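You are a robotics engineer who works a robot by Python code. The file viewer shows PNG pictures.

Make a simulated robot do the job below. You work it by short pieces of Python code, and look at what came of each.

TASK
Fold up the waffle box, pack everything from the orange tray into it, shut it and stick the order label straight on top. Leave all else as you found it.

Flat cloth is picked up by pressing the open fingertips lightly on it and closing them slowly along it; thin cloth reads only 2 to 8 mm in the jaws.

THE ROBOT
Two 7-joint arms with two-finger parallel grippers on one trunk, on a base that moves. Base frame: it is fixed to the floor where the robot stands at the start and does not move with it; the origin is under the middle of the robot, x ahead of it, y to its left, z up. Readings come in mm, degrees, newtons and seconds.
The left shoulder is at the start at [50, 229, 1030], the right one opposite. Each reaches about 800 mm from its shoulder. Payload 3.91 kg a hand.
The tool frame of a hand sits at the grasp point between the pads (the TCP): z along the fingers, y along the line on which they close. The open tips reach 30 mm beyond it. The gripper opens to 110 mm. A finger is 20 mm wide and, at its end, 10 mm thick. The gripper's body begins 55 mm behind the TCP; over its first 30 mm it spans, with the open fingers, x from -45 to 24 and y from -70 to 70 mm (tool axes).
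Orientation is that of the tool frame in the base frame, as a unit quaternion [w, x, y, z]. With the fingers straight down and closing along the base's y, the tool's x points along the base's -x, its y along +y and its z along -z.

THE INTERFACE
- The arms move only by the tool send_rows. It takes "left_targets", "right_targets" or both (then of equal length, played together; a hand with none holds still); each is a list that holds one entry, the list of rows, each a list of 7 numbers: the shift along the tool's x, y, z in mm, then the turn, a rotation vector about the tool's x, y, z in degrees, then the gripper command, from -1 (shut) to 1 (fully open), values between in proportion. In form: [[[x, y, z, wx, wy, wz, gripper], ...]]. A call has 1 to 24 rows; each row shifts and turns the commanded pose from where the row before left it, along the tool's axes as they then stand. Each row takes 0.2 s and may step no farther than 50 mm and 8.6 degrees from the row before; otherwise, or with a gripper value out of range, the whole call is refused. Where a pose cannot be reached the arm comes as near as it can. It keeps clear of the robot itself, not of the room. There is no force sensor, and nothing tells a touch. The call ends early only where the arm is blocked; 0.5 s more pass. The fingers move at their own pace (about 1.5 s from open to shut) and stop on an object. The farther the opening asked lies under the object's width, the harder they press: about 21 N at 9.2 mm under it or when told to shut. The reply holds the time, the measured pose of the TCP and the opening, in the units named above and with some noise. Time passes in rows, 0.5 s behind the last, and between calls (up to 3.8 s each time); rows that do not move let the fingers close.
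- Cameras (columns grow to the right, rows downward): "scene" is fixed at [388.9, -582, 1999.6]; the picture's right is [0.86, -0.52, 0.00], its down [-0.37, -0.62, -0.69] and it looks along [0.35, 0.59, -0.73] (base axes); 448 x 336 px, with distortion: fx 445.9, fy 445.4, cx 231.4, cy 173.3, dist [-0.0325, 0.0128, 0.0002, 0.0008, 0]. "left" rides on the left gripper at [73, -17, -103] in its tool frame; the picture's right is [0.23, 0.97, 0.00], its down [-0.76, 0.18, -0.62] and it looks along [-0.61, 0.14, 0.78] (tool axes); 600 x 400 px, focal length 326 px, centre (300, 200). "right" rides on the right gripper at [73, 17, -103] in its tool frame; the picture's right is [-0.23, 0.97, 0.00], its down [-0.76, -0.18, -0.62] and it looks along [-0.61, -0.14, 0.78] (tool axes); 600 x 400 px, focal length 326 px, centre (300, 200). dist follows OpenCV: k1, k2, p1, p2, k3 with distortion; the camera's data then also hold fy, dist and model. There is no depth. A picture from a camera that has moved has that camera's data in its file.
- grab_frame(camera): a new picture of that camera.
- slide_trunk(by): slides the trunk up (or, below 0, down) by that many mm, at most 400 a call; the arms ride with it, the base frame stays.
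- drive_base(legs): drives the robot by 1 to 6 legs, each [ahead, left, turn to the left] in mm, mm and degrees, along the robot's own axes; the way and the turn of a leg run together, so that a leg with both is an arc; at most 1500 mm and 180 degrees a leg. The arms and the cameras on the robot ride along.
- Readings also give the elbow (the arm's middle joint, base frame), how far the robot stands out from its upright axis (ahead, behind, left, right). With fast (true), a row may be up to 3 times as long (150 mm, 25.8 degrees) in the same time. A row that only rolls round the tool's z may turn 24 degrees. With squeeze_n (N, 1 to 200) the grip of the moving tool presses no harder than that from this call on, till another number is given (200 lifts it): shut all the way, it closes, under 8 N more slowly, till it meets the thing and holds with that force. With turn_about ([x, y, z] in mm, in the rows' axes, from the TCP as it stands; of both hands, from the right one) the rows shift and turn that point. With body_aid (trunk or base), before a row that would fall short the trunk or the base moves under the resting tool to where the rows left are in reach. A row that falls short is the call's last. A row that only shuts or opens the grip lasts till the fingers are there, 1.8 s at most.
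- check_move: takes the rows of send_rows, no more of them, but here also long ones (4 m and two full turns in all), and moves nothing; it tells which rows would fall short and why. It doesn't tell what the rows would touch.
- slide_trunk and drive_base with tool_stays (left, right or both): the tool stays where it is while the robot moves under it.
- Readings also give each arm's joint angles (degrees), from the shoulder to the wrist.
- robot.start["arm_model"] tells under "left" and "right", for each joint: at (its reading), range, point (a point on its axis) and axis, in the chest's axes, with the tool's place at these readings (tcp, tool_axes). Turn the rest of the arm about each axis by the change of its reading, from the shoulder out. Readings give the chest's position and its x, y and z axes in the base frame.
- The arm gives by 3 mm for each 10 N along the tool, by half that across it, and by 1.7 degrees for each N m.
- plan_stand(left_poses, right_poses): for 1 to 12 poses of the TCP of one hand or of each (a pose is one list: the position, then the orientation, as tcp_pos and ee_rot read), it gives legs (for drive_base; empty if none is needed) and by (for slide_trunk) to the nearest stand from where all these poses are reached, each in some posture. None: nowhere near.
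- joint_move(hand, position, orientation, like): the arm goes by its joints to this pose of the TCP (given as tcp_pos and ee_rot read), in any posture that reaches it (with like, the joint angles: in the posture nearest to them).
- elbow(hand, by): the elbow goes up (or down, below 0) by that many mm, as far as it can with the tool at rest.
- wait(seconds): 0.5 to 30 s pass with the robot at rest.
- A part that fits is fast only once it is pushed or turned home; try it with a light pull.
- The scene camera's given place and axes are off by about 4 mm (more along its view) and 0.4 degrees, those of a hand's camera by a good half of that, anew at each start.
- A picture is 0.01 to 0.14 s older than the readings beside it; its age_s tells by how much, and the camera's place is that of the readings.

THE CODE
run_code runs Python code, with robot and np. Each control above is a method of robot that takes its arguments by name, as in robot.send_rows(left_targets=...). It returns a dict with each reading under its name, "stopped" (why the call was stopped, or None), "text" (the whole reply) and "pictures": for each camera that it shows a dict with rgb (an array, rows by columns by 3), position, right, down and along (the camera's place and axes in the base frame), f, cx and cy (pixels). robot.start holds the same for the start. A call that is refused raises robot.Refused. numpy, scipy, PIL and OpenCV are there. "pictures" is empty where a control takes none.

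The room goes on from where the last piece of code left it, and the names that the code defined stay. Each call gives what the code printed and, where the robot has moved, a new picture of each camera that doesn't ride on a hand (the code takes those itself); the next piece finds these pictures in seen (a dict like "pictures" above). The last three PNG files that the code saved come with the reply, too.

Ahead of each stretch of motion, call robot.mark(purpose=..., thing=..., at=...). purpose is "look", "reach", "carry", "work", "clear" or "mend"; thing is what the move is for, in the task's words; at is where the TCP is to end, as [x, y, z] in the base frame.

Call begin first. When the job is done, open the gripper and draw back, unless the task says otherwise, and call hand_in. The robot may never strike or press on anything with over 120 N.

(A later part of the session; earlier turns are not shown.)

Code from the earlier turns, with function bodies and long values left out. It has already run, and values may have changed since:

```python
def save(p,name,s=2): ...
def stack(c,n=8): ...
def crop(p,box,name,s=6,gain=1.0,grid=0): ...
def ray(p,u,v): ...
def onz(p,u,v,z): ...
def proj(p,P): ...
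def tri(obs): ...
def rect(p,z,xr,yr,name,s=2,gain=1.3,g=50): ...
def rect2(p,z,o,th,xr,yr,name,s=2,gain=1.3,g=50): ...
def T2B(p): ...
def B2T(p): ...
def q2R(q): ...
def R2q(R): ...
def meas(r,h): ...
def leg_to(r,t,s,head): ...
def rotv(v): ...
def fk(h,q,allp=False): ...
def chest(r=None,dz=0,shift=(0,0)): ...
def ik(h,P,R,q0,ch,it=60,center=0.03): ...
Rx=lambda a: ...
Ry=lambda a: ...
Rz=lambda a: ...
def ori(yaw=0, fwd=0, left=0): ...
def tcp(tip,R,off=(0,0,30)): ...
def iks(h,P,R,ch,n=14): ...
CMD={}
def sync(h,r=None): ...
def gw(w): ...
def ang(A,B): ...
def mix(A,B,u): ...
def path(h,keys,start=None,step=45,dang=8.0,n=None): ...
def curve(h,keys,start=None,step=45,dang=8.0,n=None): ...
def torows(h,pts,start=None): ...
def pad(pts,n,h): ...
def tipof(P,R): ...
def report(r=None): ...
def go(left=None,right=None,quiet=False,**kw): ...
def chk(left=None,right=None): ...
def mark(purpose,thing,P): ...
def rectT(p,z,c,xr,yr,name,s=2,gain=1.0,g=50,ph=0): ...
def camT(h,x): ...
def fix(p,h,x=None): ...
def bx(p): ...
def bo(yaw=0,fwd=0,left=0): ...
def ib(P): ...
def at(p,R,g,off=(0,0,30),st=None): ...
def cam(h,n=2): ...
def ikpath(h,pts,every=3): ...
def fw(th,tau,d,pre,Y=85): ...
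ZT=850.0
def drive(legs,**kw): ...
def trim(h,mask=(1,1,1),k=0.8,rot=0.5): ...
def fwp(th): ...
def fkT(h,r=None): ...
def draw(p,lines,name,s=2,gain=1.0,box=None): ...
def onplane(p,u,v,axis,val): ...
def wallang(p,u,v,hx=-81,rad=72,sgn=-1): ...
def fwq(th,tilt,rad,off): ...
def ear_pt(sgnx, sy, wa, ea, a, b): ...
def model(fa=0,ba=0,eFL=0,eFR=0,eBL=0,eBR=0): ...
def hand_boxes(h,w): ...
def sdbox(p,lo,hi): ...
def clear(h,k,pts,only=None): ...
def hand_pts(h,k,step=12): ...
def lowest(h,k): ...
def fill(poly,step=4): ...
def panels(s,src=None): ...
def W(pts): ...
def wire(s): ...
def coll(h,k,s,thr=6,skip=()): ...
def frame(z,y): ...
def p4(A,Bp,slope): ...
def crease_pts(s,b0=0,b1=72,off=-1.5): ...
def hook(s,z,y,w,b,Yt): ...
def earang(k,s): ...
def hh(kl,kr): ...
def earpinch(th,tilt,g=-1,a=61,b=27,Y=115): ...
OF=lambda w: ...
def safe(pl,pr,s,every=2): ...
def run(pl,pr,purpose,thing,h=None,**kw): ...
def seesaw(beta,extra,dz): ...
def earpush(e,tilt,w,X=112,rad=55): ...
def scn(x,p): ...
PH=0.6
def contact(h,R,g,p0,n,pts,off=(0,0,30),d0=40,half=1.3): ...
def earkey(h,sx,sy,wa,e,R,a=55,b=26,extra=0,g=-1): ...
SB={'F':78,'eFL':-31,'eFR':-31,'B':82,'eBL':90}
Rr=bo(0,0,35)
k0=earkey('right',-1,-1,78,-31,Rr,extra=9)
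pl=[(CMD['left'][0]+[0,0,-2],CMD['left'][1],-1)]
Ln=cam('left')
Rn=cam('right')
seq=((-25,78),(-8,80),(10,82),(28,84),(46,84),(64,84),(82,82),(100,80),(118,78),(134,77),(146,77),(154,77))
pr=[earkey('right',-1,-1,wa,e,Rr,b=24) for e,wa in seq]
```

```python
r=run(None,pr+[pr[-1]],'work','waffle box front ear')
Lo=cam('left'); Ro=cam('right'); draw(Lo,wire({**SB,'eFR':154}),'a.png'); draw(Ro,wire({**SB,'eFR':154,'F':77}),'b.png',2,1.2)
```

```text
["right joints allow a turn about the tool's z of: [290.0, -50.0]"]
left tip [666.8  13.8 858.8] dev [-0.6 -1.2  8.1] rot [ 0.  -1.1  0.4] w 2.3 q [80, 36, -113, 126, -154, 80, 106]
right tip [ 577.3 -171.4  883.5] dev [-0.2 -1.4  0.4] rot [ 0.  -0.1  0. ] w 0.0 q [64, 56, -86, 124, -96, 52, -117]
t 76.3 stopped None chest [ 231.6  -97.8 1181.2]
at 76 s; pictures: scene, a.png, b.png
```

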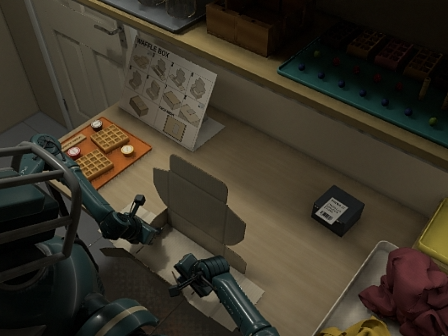

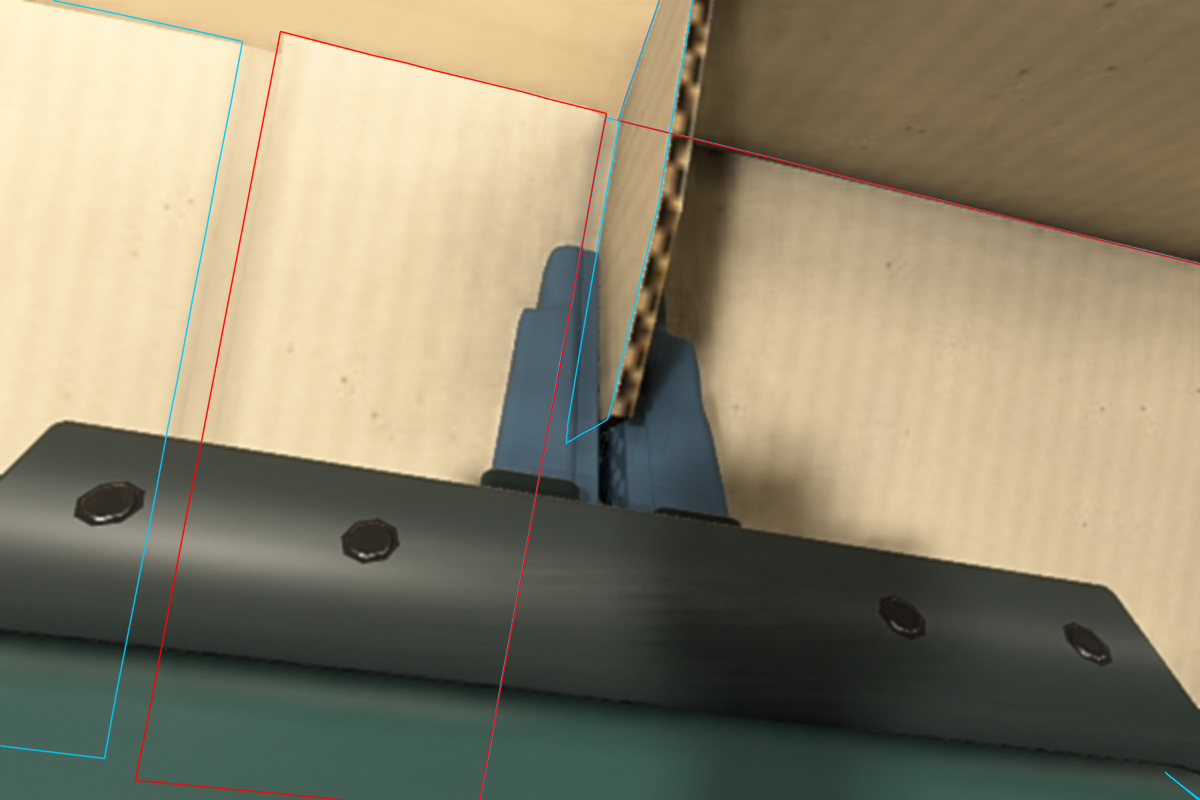

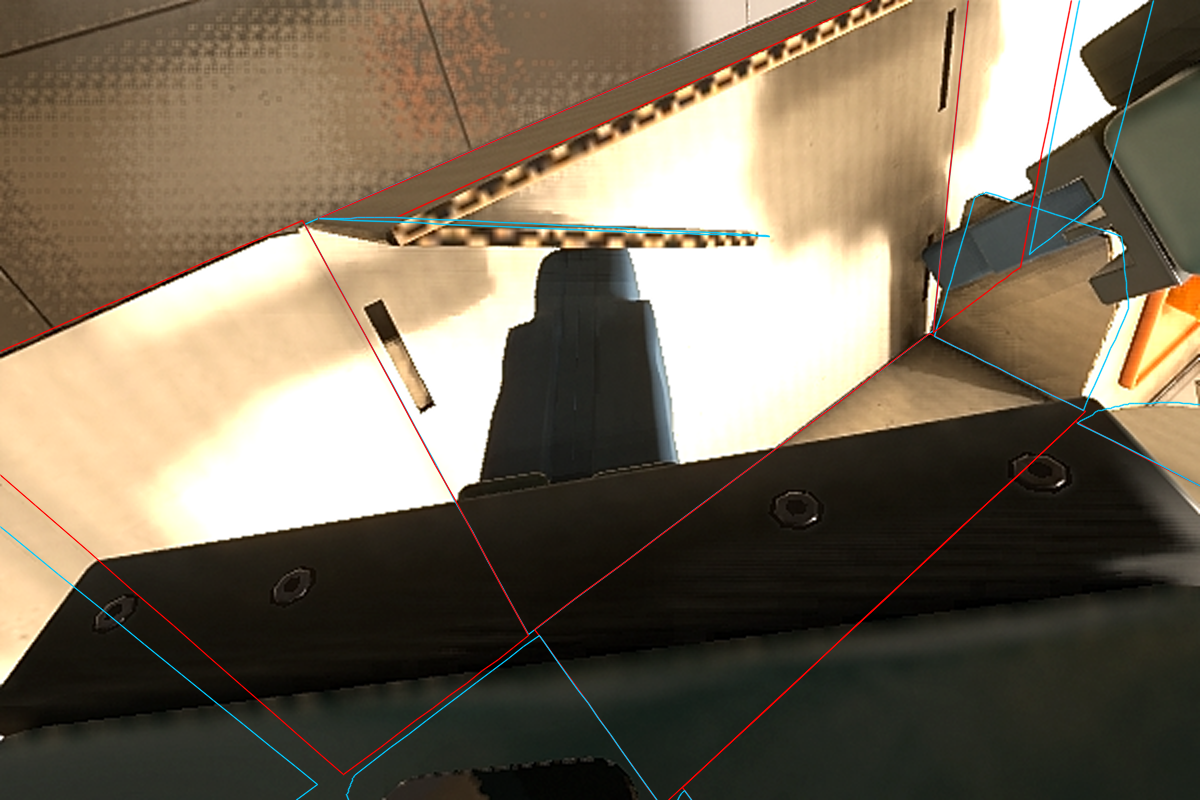

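```python
trim('right',k=.5)
k1=earkey('right',-1,-1,78,163,Rr,b=24)
Rb=bo(0,6,54)
kb=earkey('right',1,-1,82,0,Rb,extra=7,b=28)
SB.update(F=79,eFR=88)
pr=[k1,k1]+curve('right',[at((-32,-100,36),Rr,-1),at((-18,-150,34),bo(0,0,38),-1),at((35,-205,32),bo(0,3,48),-1),at((95,-212,32),Rb,-1),kb],start=k1,step=36)
safe(None,pr[5:],SB,1); print(ikpath('right',pr,1),ib(tipof(*kb[:2])))
pr2=[earkey('right',1,-1,82,e,bo(0,6+min(e,60)/60*10,54-max(0,e-40)/120*14),b=26) for e in (4,20,38,56,74,92,110,126,140,151,158)]
for k,e in zip(pr2,(4,20,38,56,74,92,110,126,140,151,158)): print(e,ib(tipof(*k[:2])).round(),min(lowest('right',k).values()),coll('right',k,{**SB,'eBR':e},10,skip=('eBR',)),clear('right',k,W(panels({'B':82,'eBR':e})['eBR']))['body'])
print(ikpath('right',pr+pr2,1))
```

```text
rows 5 hand-hand 223.7 low {'left': 1000000000.0, 'right': 17.4} near {}
(np.float64(4.3), array([  33.,   41.,  -31.,   82.,  -81.,   74., -165.])) [ 110.85078462 -169.7712775    26.07991784]
4 [  99. -171.   26.] 16.9 {} 47.8
20 [  79. -171.   28.] 18.9 {} 51.0
38 [  62. -167.   31.] 20.1 {} 55.0
56 [  47. -157.   33.] 23.5 {} 59.1
74 [  36. -141.   35.] 25.2 {} 63.0
92 [  30. -123.   35.] 26.2 {} 66.8
110 [  31. -104.   35.] 26.2 {} 65.8
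126 [ 35. -90.  35.] 25.8 {} 60.6
140 [ 42. -80.  34.] 25.0 {} 51.2
151 [ 49. -72.  33.] 24.1 {} 42.6
158 [ 54. -68.  32.] 23.4 {} 37.4
(np.float64(4.3), array([  61.,   52.,  -81.,  113., -107.,   41., -116.]))
at 76 s; pictures: none, as the robot has not moved
```

```python
r=run(None,pr[:1],'work','waffle box front ear')
Rp_=cam('right'); draw(Rp_,wire({**SB,'eFR':163,'F':78}),'a.png',2,1.2)
r=run(None,pr[2:],'reach','waffle box back ear')
Rq=cam('right'); draw(Rq,wire(SB),'b.png',2,1.2); Sq=cam('scene',4); draw(Sq,wire(SB),'c.png',5,1.5,(90,130,300,336))
```

```text
["right joints allow a turn about the tool's z of: [290.0, -50.0]"]
left tip [666.8  13.8 858.8] dev [-0.6 -1.2  8.1] rot [ 0.  -1.1  0.4] w 2.3 q [80, 36, -113, 126, -154, 80, 106]
right tip [ 570.9 -166.1  882.5] dev [ 0.3 -1.   1.4] rot [-0.  -0.2  0.1] w 0.0 q [64, 55, -86, 126, -98, 52, -115]
t 77.0 stopped None chest [ 231.6  -97.8 1181.2]
["right joints allow a turn about the tool's z of: [360.0, 0.0]"]
left tip [666.8  13.8 858.8] dev [-0.6 -1.2  8.1] rot [ 0.  -1.1  0.4] w 2.3 q [80, 35, -113, 125, -154, 80, 106]
right tip [ 741.9 -267.7  873.5] dev [-0.2 -0.5 -2.6] rot [ 0.1 -0.  -0.1] w 0.0 q [43, 49, -51, 81, -67, 63, -169]
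t 79.4 stopped None chest [ 231.2  -98.2 1184.3]
at 79 s; pictures: scene, a.png, b.png, c.png
```

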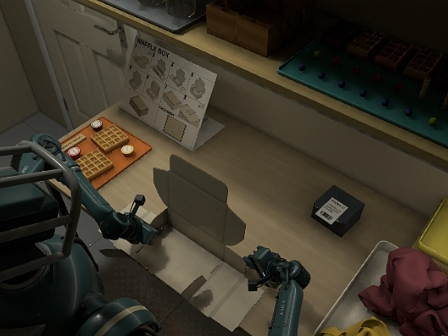

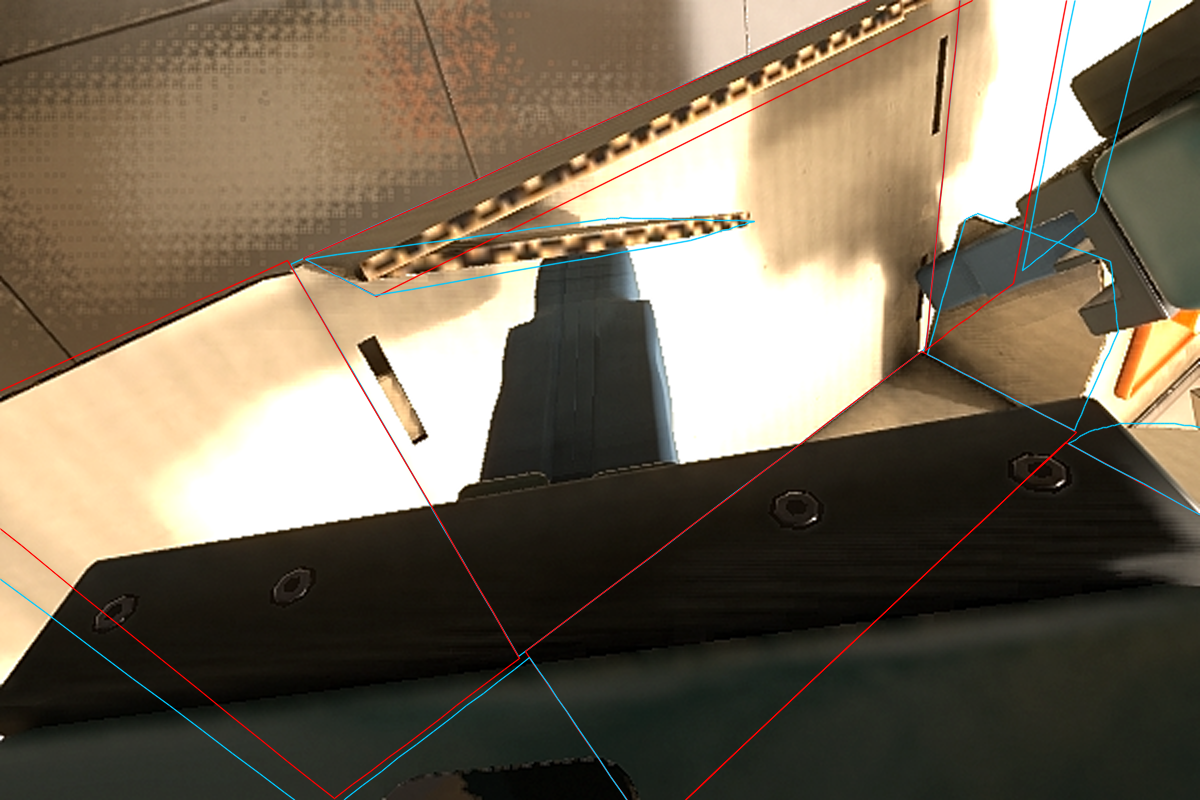

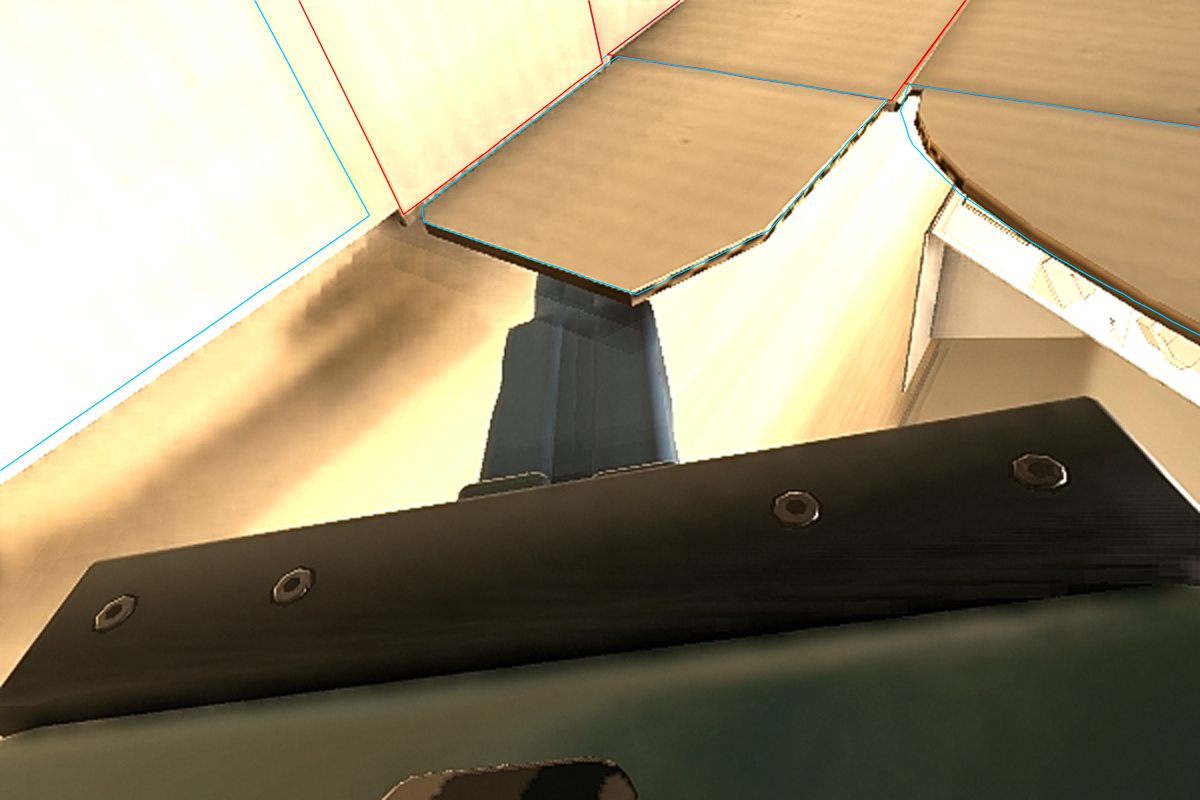

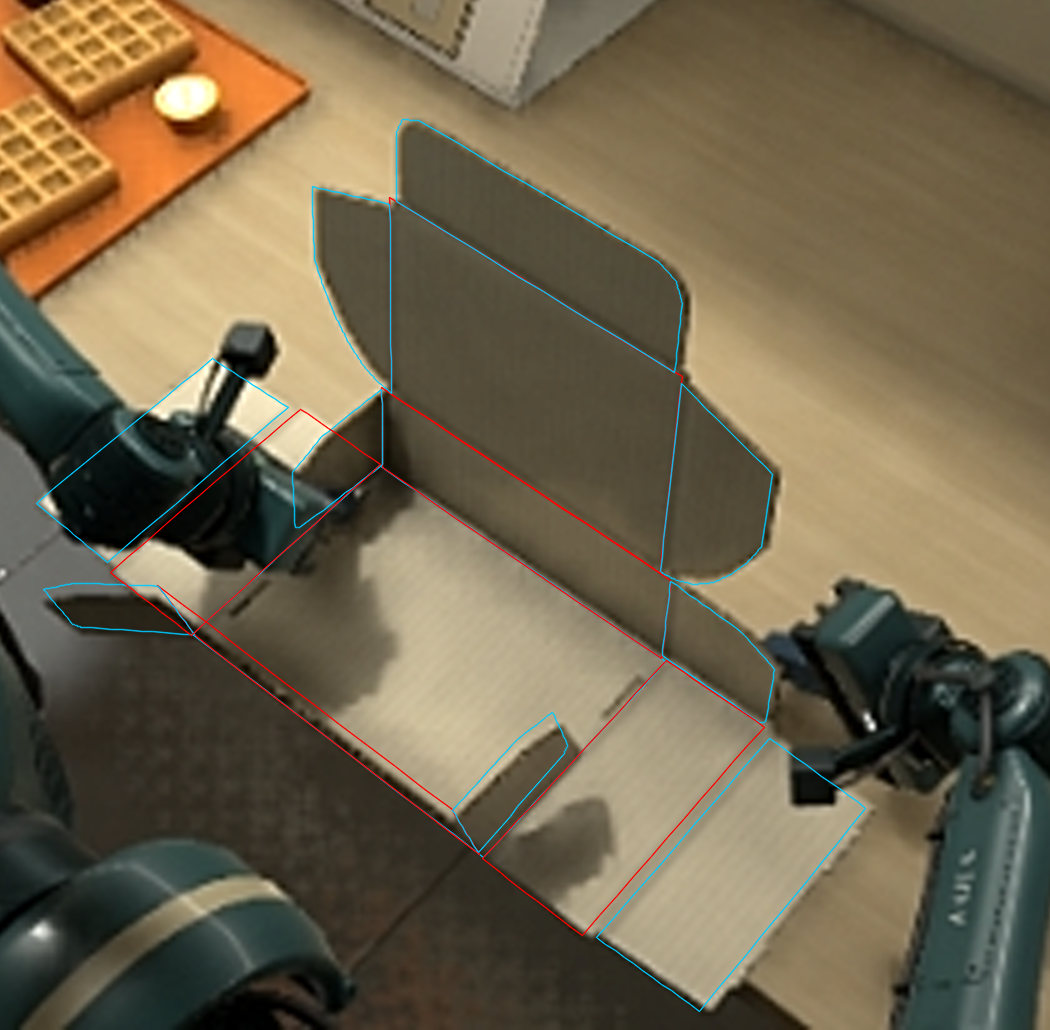

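```python
trim('right')
r=run(None,pr2,'work','waffle box back ear')
Rr1=cam('right'); SB.update(F=73,eFR=84); draw(Rr1,wire({**SB,'eBR':158}),'a.png',2,1.2); Lr=cam('left'); draw(Lr,wire(SB),'b.png')
```

```text
["right joints allow a turn about the tool's z of: [320.0, -50.0]"]
left tip [666.9  14.2 859. ] dev [-0.5 -0.7  8.3] rot [-0.3 -1.   0.2] w 2.3 q [80, 36, -113, 125, -154, 79, 105]
right tip [ 683.8 -166.7  882.4] dev [-0.5 -0.6  0.4] rot [0.2 0.2 0.1] w 0.0 q [44, 48, -61, 113, -110, 52, -121]
t 82.0 stopped None chest [ 231.3  -98.3 1184.3]
at 82 s; pictures: scene, a.png, b.png
```

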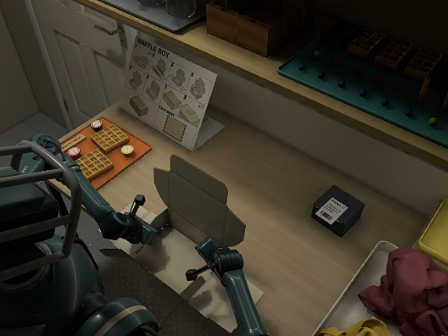

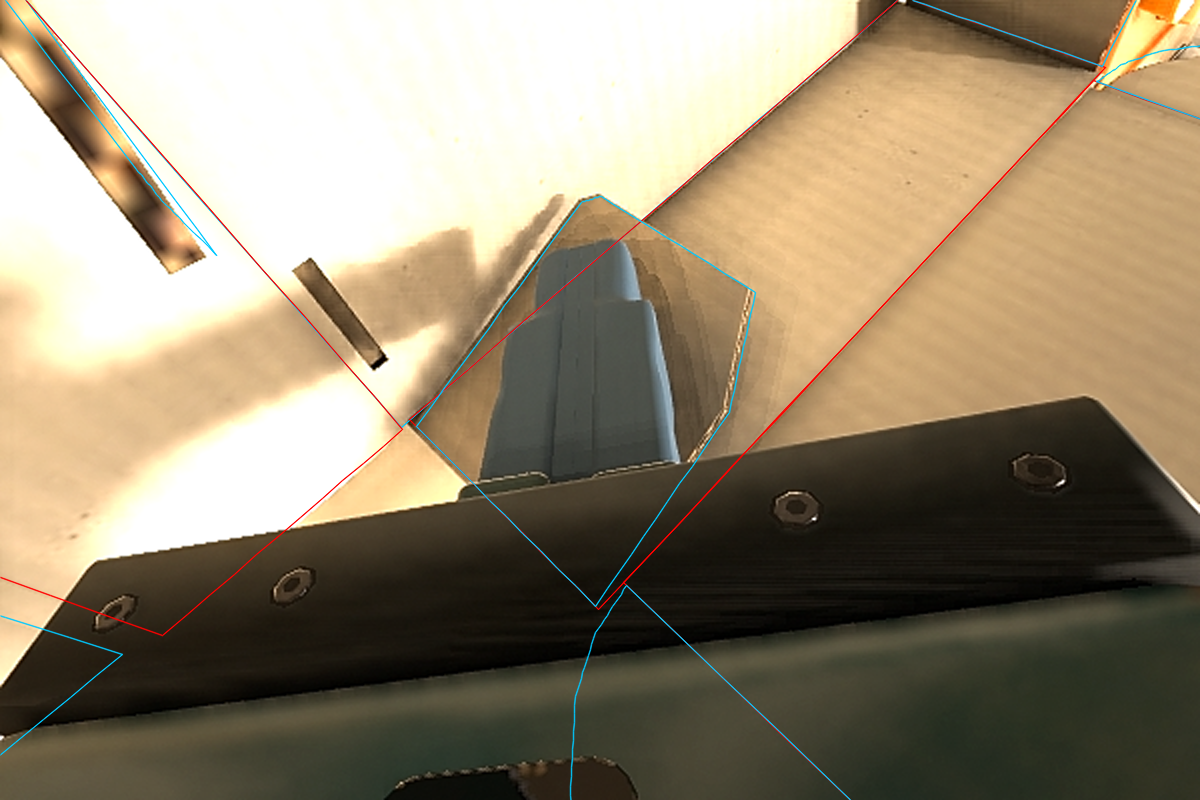

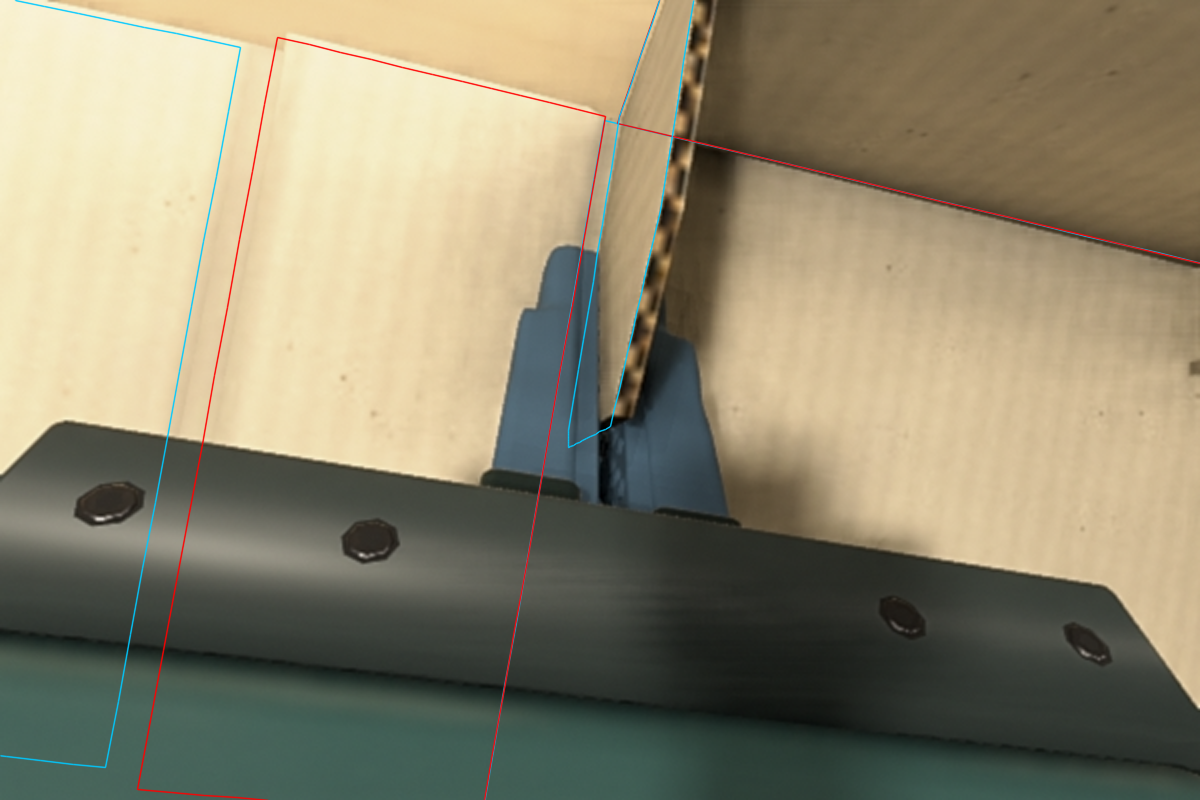

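```python
def side_geo(al,v):
    d=lambda t:np.array([np.cos(np.radians(t)),np.sin(np.radians(t))]); n=lambda t:np.array([np.sin(np.radians(t)),-np.cos(np.radians(t))])
    H0=np.array([118,1.5]);H1=H0+73*d(al);H2=H1+7*d(al+v/2); return H0,H1,H2,d,n
def sidekey(h,al,v,tilt,where,rad,X,extra=0,yaw=0):
    sy=1 if h=='left' else -1; m='L' if sy>0 else 'R'; H0,H1,H2,d,n=side_geo(al,v)
    p,nn=(H2+rad*d(al+v),n(al+v)) if where=='i' else (H0+rad*d(al),n(al))
    R=bo(yaw,0,-sy*tilt); P=panels({'o'+m:al,'i'+m:v}); n3=np.array([0,sy*nn[0],nn[1]])
    k=contact(h,R,-1,[X,sy*p[0],p[1]],n3,np.vstack([P['o'+m],P['i'+m]]),d0=60)
    return (k[0]+Rz(PH)@n3*extra,k[1],k[2])
def edgekey(h,al,v,tilt,depth,X,gap=0,yaw=0):
    sy=1 if h=='left' else -1; H0,H1,H2,d,n=side_geo(al,v); e=H2+70.5*d(al+v)+1.3*n(al+v); R=bo(yaw,0,-sy*tilt)
    up=np.sign((Rz(-PH)@R)[2,1])
    return at([X,sy*e[0],e[1]],R,-1,(0,up*(10+gap),30-depth))
def rollkey(h,v,X,zA=32,rB=45,al=90,push=0.3,yaw=0,dw=0):
    sy=1 if h=='left' else -1; H0,H1,H2,d,n=side_geo(al,v)
    A=H0+(zA-1.5)*d(al)+(1.3-push)*n(al); Bq=H2+rB*d(al+v)+1.3*n(al+v); ab=Bq-A; w=np.linalg.norm(ab); tilt=np.degrees(np.arctan2(ab[1],-ab[0])); c=(A+Bq)/2
    return at([X,sy*c[0],c[1]],bo(yaw,0,-sy*tilt),gw(w+dw))
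SB.update(eBR=86)
k0=edgekey('right',0,0,36,20,-63,gap=7)
pa=curve('right',[at((30,-105,37),bo(0,12,42),-1),at((12,-155,38),bo(0,6,40),-1),at((-45,-262,32),bo(0,0,36),-1),at((-63,-292,10),bo(0,0,36),-1),at((-63,-284,-16),bo(0,0,36),-1),k0],step=36)
safe(None,pa[3:],SB,1); print(ib(tipof(*k0[:2])),lowest('right',k0))
KS=[(0,0,36,'e',20,-63),(5,5,36,'e',20,-63),(11,11,37,'e',20,-63),(18,17,39,'e',21,-61),(26,21,43,'i',44,-52),(34,20,50,'i',24,-36),(43,12,58,'i',4,-18),(53,4,66,'o',68,0),(65,0,73,'o',66,12),(78,0,78,'o',65,18),(89.5,0,80,'o',65,20)]
def mk(h,K,yaw=0): return edgekey(h,K[0],K[1],K[2],K[4],K[5],yaw=yaw) if K[3]=='e' else sidekey(h,*K,yaw=yaw)
pb=[mk('right',K) for K in KS]
for k,K in zip(pb,KS): print(K[:2],ib(tipof(*k[:2])).round(),min(lowest('right',k).values()),lowest('right',k)['body'],coll('right',k,{**SB,'oR':K[0],'iR':K[1]},8))
pc=[rollkey('right',v,20) for v in(22,36,50,64,77,90,103,116,130,144,158,170,180)]
for k,v in zip(pc,(22,36,50,64,77,90,103,116,130,144,158,170,180)): print(v,ib(tipof(*k[:2])).round(),round((k[2]+1)*55),round(ang(k[1],bo(0))),coll('right',k,{**SB,'oR':90,'iR':v},8),hh((*CMD['left'],-1),k))
print(ikpath('right',pa+pb+pc,1))
```

```text
rows 6 hand-hand 227.0 low {'left': 1000000000.0, 'right': -31.9} near {('right', 'iR'): (3.4, 'f+', 5)}
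[ -63.         -270.49758386  -25.97268918] {'f+': -26.0, 'f-': -31.9, 'body': 1.6, 'wrist': 52.7, 'cam': 72.7, 'brk': 94.2}
(0, 0) [ -63. -265.  -22.] -27.7 5.8 {'iR': {'f+': 1.2}}
(5, 5) [ -63. -264.   -2.] -8.2 25.3 {'iR': {'f+': 1.3}}
(11, 11) [ -63. -258.   21.] 14.6 46.4 {'iR': {'f+': 1.4}}
(18, 17) [ -61. -247.   44.] 37.6 65.9 {'iR': {'f+': 1.1}}
(26, 21) [ -52. -231.   59.] 51.9 73.1 {'iR': {'f+': 1.4}}
(34, 20) [ -36. -206.   60.] 52.6 61.3 {'iR': {'f+': 1.4}}
(43, 12) [ -18. -187.   54.] 39.5 39.5 {'iR': {'f+': 1.4}}
(53, 4) [   0. -167.   50.] 20.4 20.4 {'oR': {'f+': 1.3}, 'iR': {'f+': 4.8}}
(65, 0) [  12. -153.   58.] 15.9 15.9 {'oR': {'f+': 1.4}, 'iR': {'f+': 5.7}}
(78, 0) [  18. -137.   64.] 13.2 13.2 {'oR': {'f+': 1.4, 'f-': 5.2}, 'iR': {'f+': 5.8}}
(89.5, 0) [  20. -121.   66.] 12.3 12.3 {'eBR': {'f+': 0.8, 'f-': 1.1}, 'oR': {'f+': 1.3, 'f-': 3.0}, 'iR': {'f+': 5.3}}
22 [  20. -110.   78.] 93 79 {'eBR': {'f-': -0.7}, 'oR': {'f-': 1.5}, 'iR': {'f+': 1.6}} 147.3
36 [  20. -105.   75.] 91 72 {'eBR': {'f-': -0.4}, 'oR': {'f-': 1.7}, 'iR': {'f+': 1.6}} 134.9
50 [  20. -100.   71.] 87 64 {'eBR': {'f-': -0.2}, 'oR': {'f-': 1.8}, 'iR': {'f+': 1.6}} 123.9
64 [ 20. -97.  67.] 82 57 {'eBR': {'f-': 0.1}, 'oR': {'f-': 1.8}, 'iR': {'f+': 1.6}} 114.6
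77 [ 20. -95.  62.] 77 51 {'eBR': {'f-': 0.1}, 'oR': {'f-': 1.8}, 'iR': {'f+': 1.6}} 108.4
90 [ 20. -94.  56.] 71 44 {'eBR': {'f-': 0.1}, 'oR': {'f-': 1.8}, 'iR': {'f+': 1.6}} 104.6
103 [ 20. -94.  51.] 63 37 {'eBR': {'f-': 0.1}, 'oR': {'f-': 1.7}, 'iR': {'f+': 1.6}} 104.2
116 [ 20. -95.  46.] 55 30 {'eBR': {'f-': 0.1}, 'oR': {'f-': 1.6}, 'iR': {'f+': 1.6}} 107.4
130 [ 20. -98.  41.] 46 22 {'eBR': {'f-': -0.1}, 'oR': {'f-': 1.5}, 'iR': {'f+': 1.6}} 113.7
144 [  20. -101.   37.] 36 14 {'eBR': {'f-': -0.4}, 'oR': {'f-': 1.3}, 'iR': {'f+': 1.6}} 102.0
158 [  20. -106.   33.] 26 6 {'eBR': {'f-': -0.8}, 'oR': {'f-': 1.1}, 'iR': {'f+': 1.5}} 90.9
170 [  20. -110.   32.] 17 3 {'eBR': {'f-': -3.3}, 'oR': {'f-': -1.4}, 'iR': {'f+': 1.5, 'f-': 5.5}} 80.2
180 [  20. -114.   31.] 10 15 {'eBR': {'f-': -6.2}, 'oR': {'f-': -7.3}, 'iR': {'f+': 1.5, 'f-': -3.3}} 63.1
(np.float64(3.9), array([  92.,   23., -110.,  102.,  -95.,   86., -101.]))
at 82 s; pictures: none, as the robot has not moved
```

```python
trim('right',k=.6)
k0=edgekey('right',0,0,32,17,-65,gap=7)
pa=curve('right',[at((30,-105,37),bo(0,12,42),-1),at((12,-155,38),bo(0,6,40),-1),at((-45,-262,32),bo(0,0,34),-1),at((-65,-293,12),bo(0,0,32),-1),at((-65,-288,-13),bo(0,0,32),-1),k0],step=30)
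safe(None,pa[3:],SB,1); print(lowest('right',k0))
r=run(None,pa,'reach','waffle box side wall')
Rs=cam('right'); draw(Rs,wire(SB)+[([[-48,-400,0],[-43,400,0]],(255,255,0))],'a.png',2,1.2); Ss=cam('scene',4); draw(Ss,wire(SB),'c.png',5,1.5,(90,130,300,336))
```

```text
rows 8 hand-hand 204.8 low {'left': 1000000000.0, 'right': -28.5} near {('right', 'iR'): (5.2, 'f+', 7)}
{'f+': -23.2, 'f-': -28.5, 'body': 11.8, 'wrist': 63.2, 'cam': 80.2, 'brk': 102.0}
["right joints allow a turn about the tool's z of: [330.0, -10.0]"]
left tip [667.   14.2 859. ] dev [-0.4 -0.7  8.3] rot [-0.1 -1.1  0.1] w 2.3 q [80, 36, -113, 125, -154, 79, 105]
right tip [ 567.4 -371.7  828.5] dev [0.1 1.6 1.8] rot [-0.2  0.1 -0.1] w 0.0 q [30, 80, -58, 113, -77, 55, -162]
t 84.5 stopped None chest [ 231.4  -98.3 1184.4]
at 85 s; pictures: scene, a.png, c.png
```

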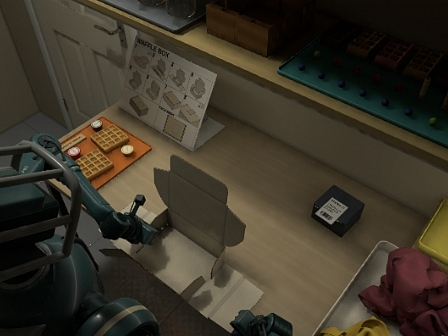

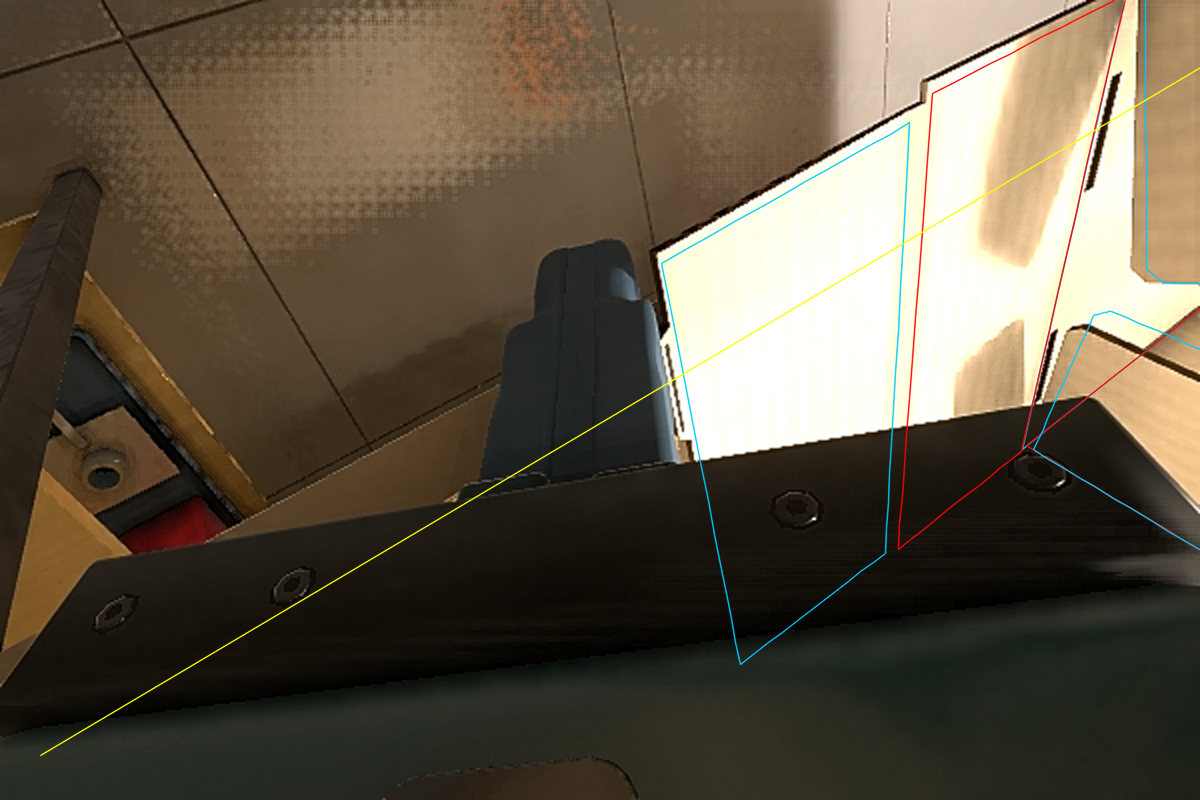

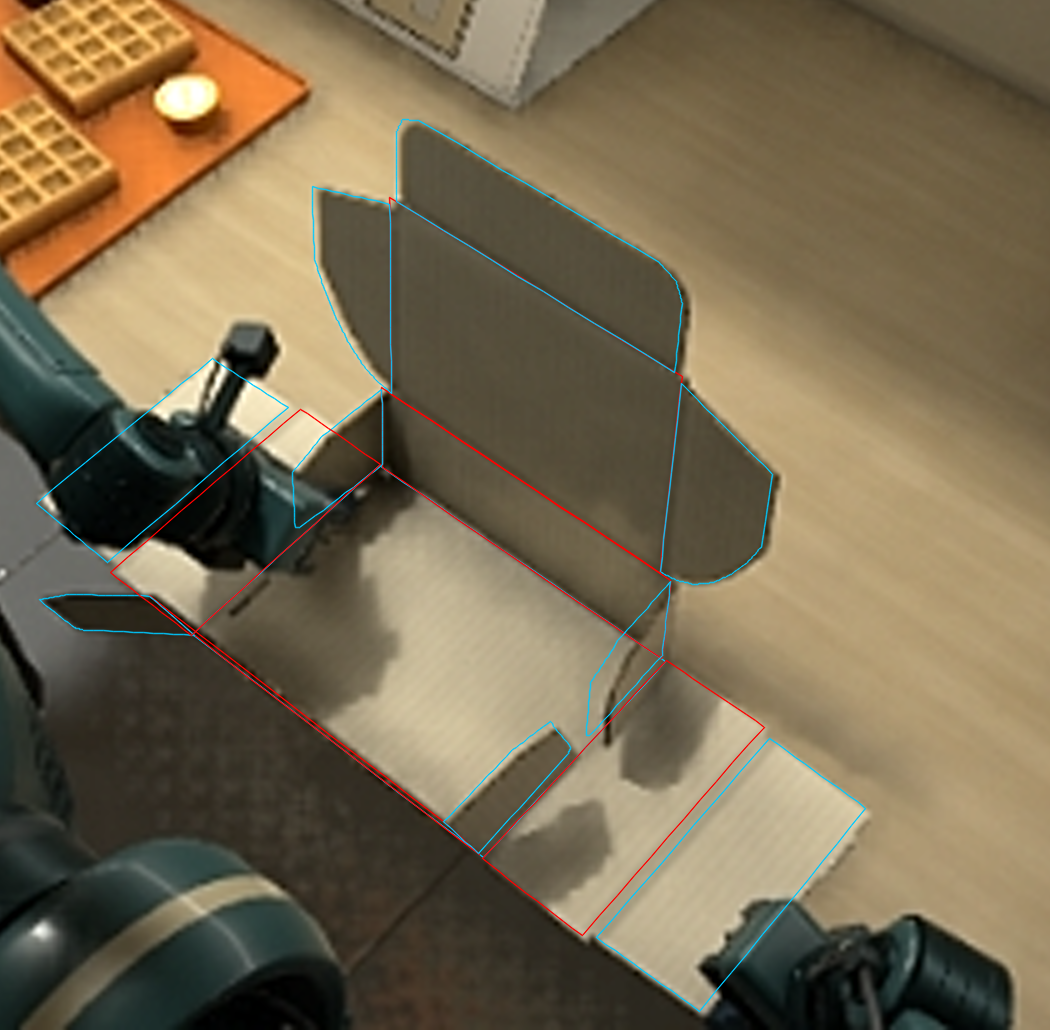

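```python
trim('right',k=.7)
KS=[(0,0,32,'e',17,-65),(4,4,33,'e',18,-65),(10,10,35,'e',19,-65),(18,17,39,'e',21,-62),(26,21,43,'i',44,-52),(34,20,50,'i',24,-36),(43,12,58,'i',4,-18),(53,4,66,'o',68,0),(60,1,70,'o',67,8),(68,0,74,'o',66,14),(78,0,78,'o',65,18),(89,0,80,'o',65,20)]
pb=[mk('right',K) for K in KS]
pb=path('right',pb[:8],step=40,dang=8.5)
r=run(None,pb,'work','waffle box side wall')
SB.update(eBR=78,eFR=84,oR=53,iR=6)
Rt=cam('right'); draw(Rt,wire(SB),'a.png',2,1.4); St=cam('scene',4); draw(St,wire(SB),'c.png',5,1.5,(90,130,300,336)); Lt=cam('left'); draw(Lt,wire(SB),'b.png')
```

```text
["right joints allow a turn about the tool's z of: [360.0, 0.0]"]
left tip [671.1  15.8 860. ] dev [3.7 0.5 9.3] rot [ 0.1 -1.1  0.9] w 2.3 q [81, 35, -114, 125, -154, 79, 106]
right tip [ 630.8 -267.3  900.9] dev [-0.2 -1.7  1.1] rot [ 0.1 -0.   0.3] w 0.0 q [18, 56, -31, 99, -58, 67, -173]
t 86.6 stopped None chest [ 231.   -96.9 1182.2]
at 87 s; pictures: scene, a.png, c.png, b.png
```

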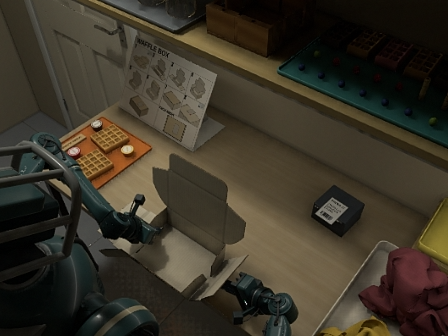

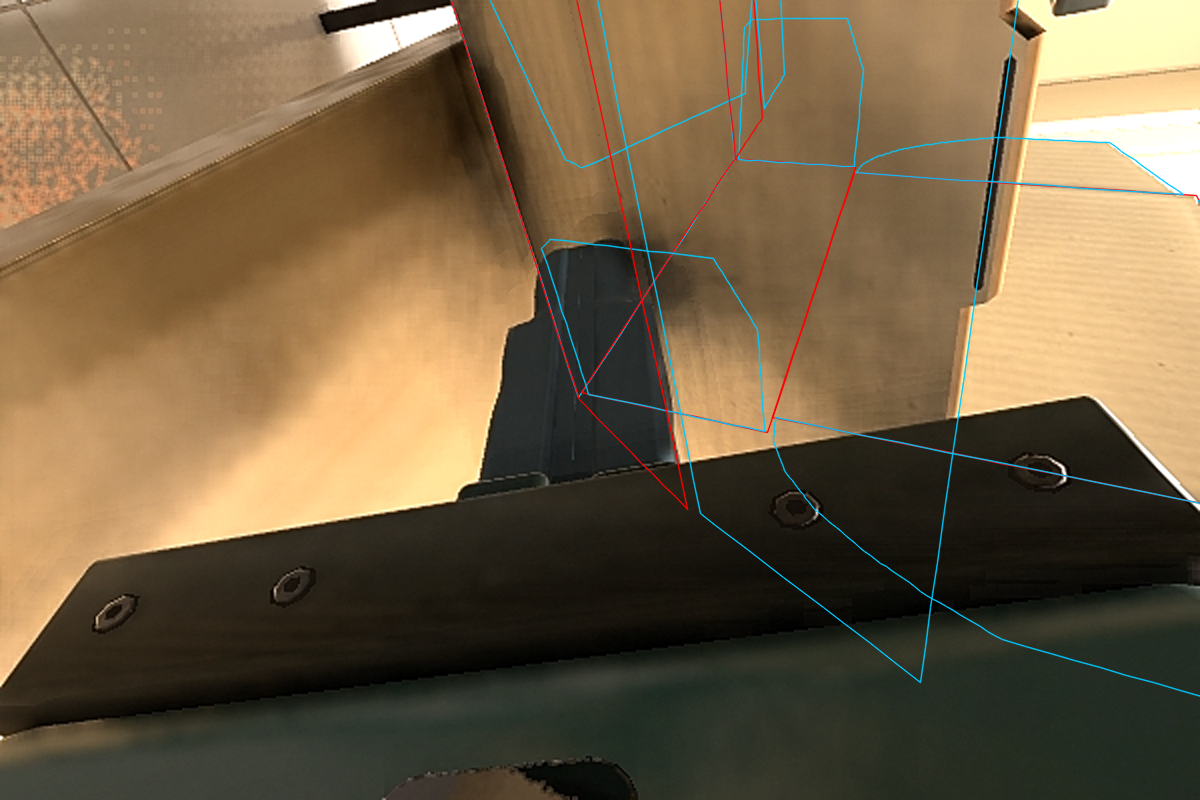

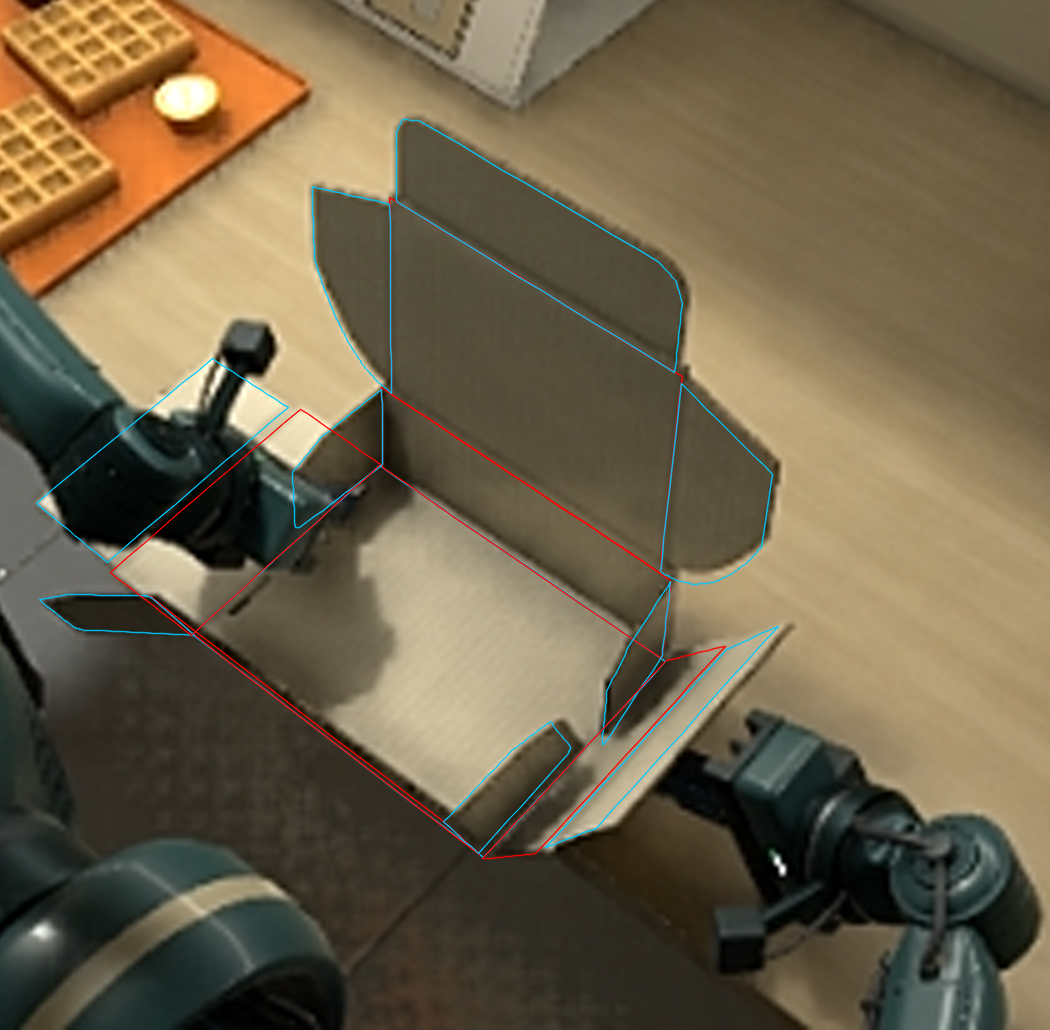

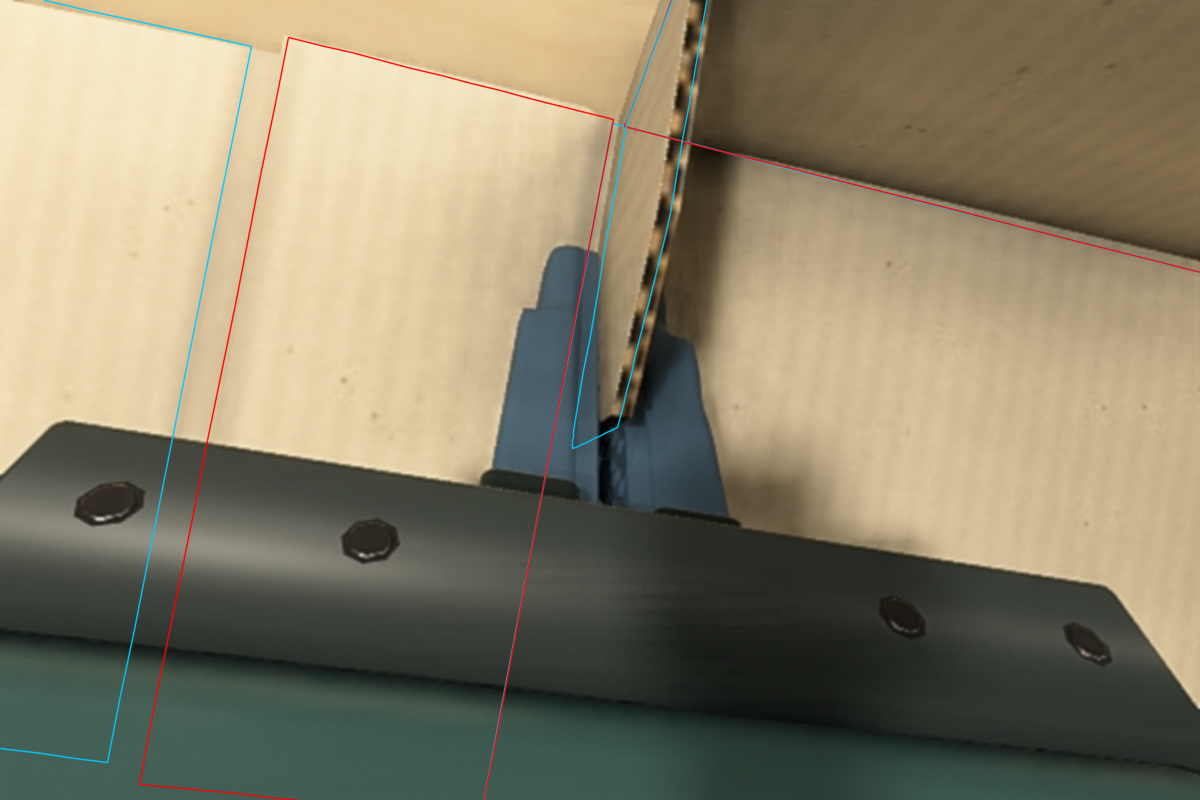

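```python
BC=np.array([631.7,-99.3,ZT]); PH=1.6
def sidekey(h,al,v,tilt,where,rad,X,extra=0,fwd=0):
    sy=1 if h=='left' else -1; m='L' if sy>0 else 'R'; H0,H1,H2,d,n=side_geo(al,v)
    p,nn=(H2+rad*d(al+v),n(al+v)) if where=='i' else (H0+rad*d(al),n(al))
    R=bo(0,fwd,-sy*tilt); P=panels({'o'+m:al,'i'+m:v}); n3=np.array([0,sy*nn[0],nn[1]])
    k=contact(h,R,-1,[X,sy*p[0],p[1]],n3,np.vstack([P['o'+m],P['i'+m]]),d0=60)
    return (k[0]+Rz(PH)@n3*extra,k[1],k[2])
def rollkey(h,v,X,zA=32,rB=45,al=90,push=0.3,fwd=0,dw=0):
    sy=1 if h=='left' else -1; H0,H1,H2,d,n=side_geo(al,v)
    A=H0+(zA-1.5)*d(al)+(1.3-push)*n(al); Bq=H2+rB*d(al+v)+1.3*n(al+v); ab=Bq-A
    ab[1]*=np.clip((178-v)/25,0,1)
    w=np.linalg.norm(ab); tilt=max(0,np.degrees(np.arctan2(ab[1],-ab[0]))); c=A+ab/2
    return at([X,sy*c[0],c[1]],bo(0,fwd,-sy*tilt),gw(w+dw),(-10*np.sign(fwd)*0,0,30+10*np.tan(np.radians(fwd))*np.clip((150-v)/60,0,1)))
trim('right',k=.6)
pb=[sidekey('right',*K,fwd=f) for K,f in(((60,1,69,'o',67,6),6),((68,0,73,'o',66,12),11),((78,0,77,'o',65,16),14),((88,0,80,'o',65,18),15))]
VS=(22,36,50,64,77,90,103,116,130,144,158,170,180)
pc=[rollkey('right',v,18,fwd=15*np.clip((170-v)/100,0.3,1)) for v in VS]
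print(ikpath('right',pb,1),ikpath('right',pb+pc,1)); print([lowest('right',k) for k in pb[-1:]+pc[:1]])
for k,v in zip(pc,VS): print(v,ib(tipof(*k[:2])).round(),round((k[2]+1)*55),coll('right',k,{**SB,'oR':90,'iR':v,'eBR':90,'eFR':90},4))
r=run(None,path('right',pb,dang=8.5),'work','waffle box side wall')
SB.update(eBR=90,eFR=90,oR=88,iR=2)
Ru=cam('right'); draw(Ru,wire(SB),'a.png',2,1.4); Su=cam('scene',4); draw(Su,wire(SB),'c.png',5,1.5,(90,130,300,336))
```

```text
(np.float64(6.6), array([   1.,   24.,    1.,  104.,  -80.,   75., -165.])) (np.float64(6.6), array([  86.,   37., -101.,  111., -102.,   78., -105.]))
[{'f+': 65.8, 'f-': 54.5, 'body': 10.5, 'wrist': 41.7, 'cam': 82.5, 'brk': 96.2}, {'f+': 123.6, 'f-': 21.4, 'body': 24.2, 'wrist': 56.1, 'cam': 96.3, 'brk': 110.5}]
22 [  17. -113.   78.] 93 {'oR': {'f-': 2.0}, 'iR': {'f+': 2.1}}
36 [  17. -107.   76.] 91 {'oR': {'f-': 2.0}, 'iR': {'f+': 2.0}}
50 [  17. -103.   72.] 87 {'oR': {'f-': 2.0}, 'iR': {'f+': 2.0}}
64 [ 17. -99.  68.] 82 {'oR': {'f-': 1.9}, 'iR': {'f+': 1.9}}
77 [ 17. -96.  63.] 77 {'oR': {'f-': 1.8}, 'iR': {'f+': 1.9}}
90 [ 18. -95.  58.] 71 {'oR': {'f-': 1.8}, 'iR': {'f+': 1.8}}
103 [ 18. -95.  52.] 63 {'eBR': {'f-': 3.8}, 'oR': {'f-': 1.7}, 'iR': {'f+': 1.6}}
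116 [ 18. -95.  47.] 55 {'eBR': {'f-': 3.8}, 'oR': {'f-': 1.6}, 'iR': {'f+': 1.6}}
130 [ 18. -98.  41.] 46 {'eBR': {'f-': 3.8}, 'oR': {'f-': 1.5}, 'iR': {'f+': 1.6}}
144 [  18. -101.   37.] 36 {'eBR': {'f-': 3.9}, 'oR': {'f-': 1.3}, 'iR': {'f+': 1.6}}
158 [  18. -106.   33.] 26 {'oR': {'f-': 1.1}, 'iR': {'f+': 1.5}}
170 [  18. -110.   32.] 17 {'oR': {'f-': 1.0}, 'iR': {'f+': 1.5}}
180 [  18. -114.   32.] 9 {'oR': {'f-': 1.0}, 'iR': {'f+': 1.3}}
["right joints allow a turn about the tool's z of: [360.0, 0.0]"]
left tip [669.   15.6 858.1] dev [1.6 0.4 7.4] rot [-0.2 -1.1  1.3] w 2.4 q [81, 35, -114, 125, -153, 80, 107]
right tip [ 652.4 -225.   917.1] dev [-0.9 -0.3  0.9] rot [-0.1 -0.1 -0.2] w 0.0 q [4, 43, -16, 104, -62, 56, -172]
t 87.8 stopped None chest [ 231.1  -98.4 1181.3]
at 88 s; pictures: scene, a.png, c.png
```

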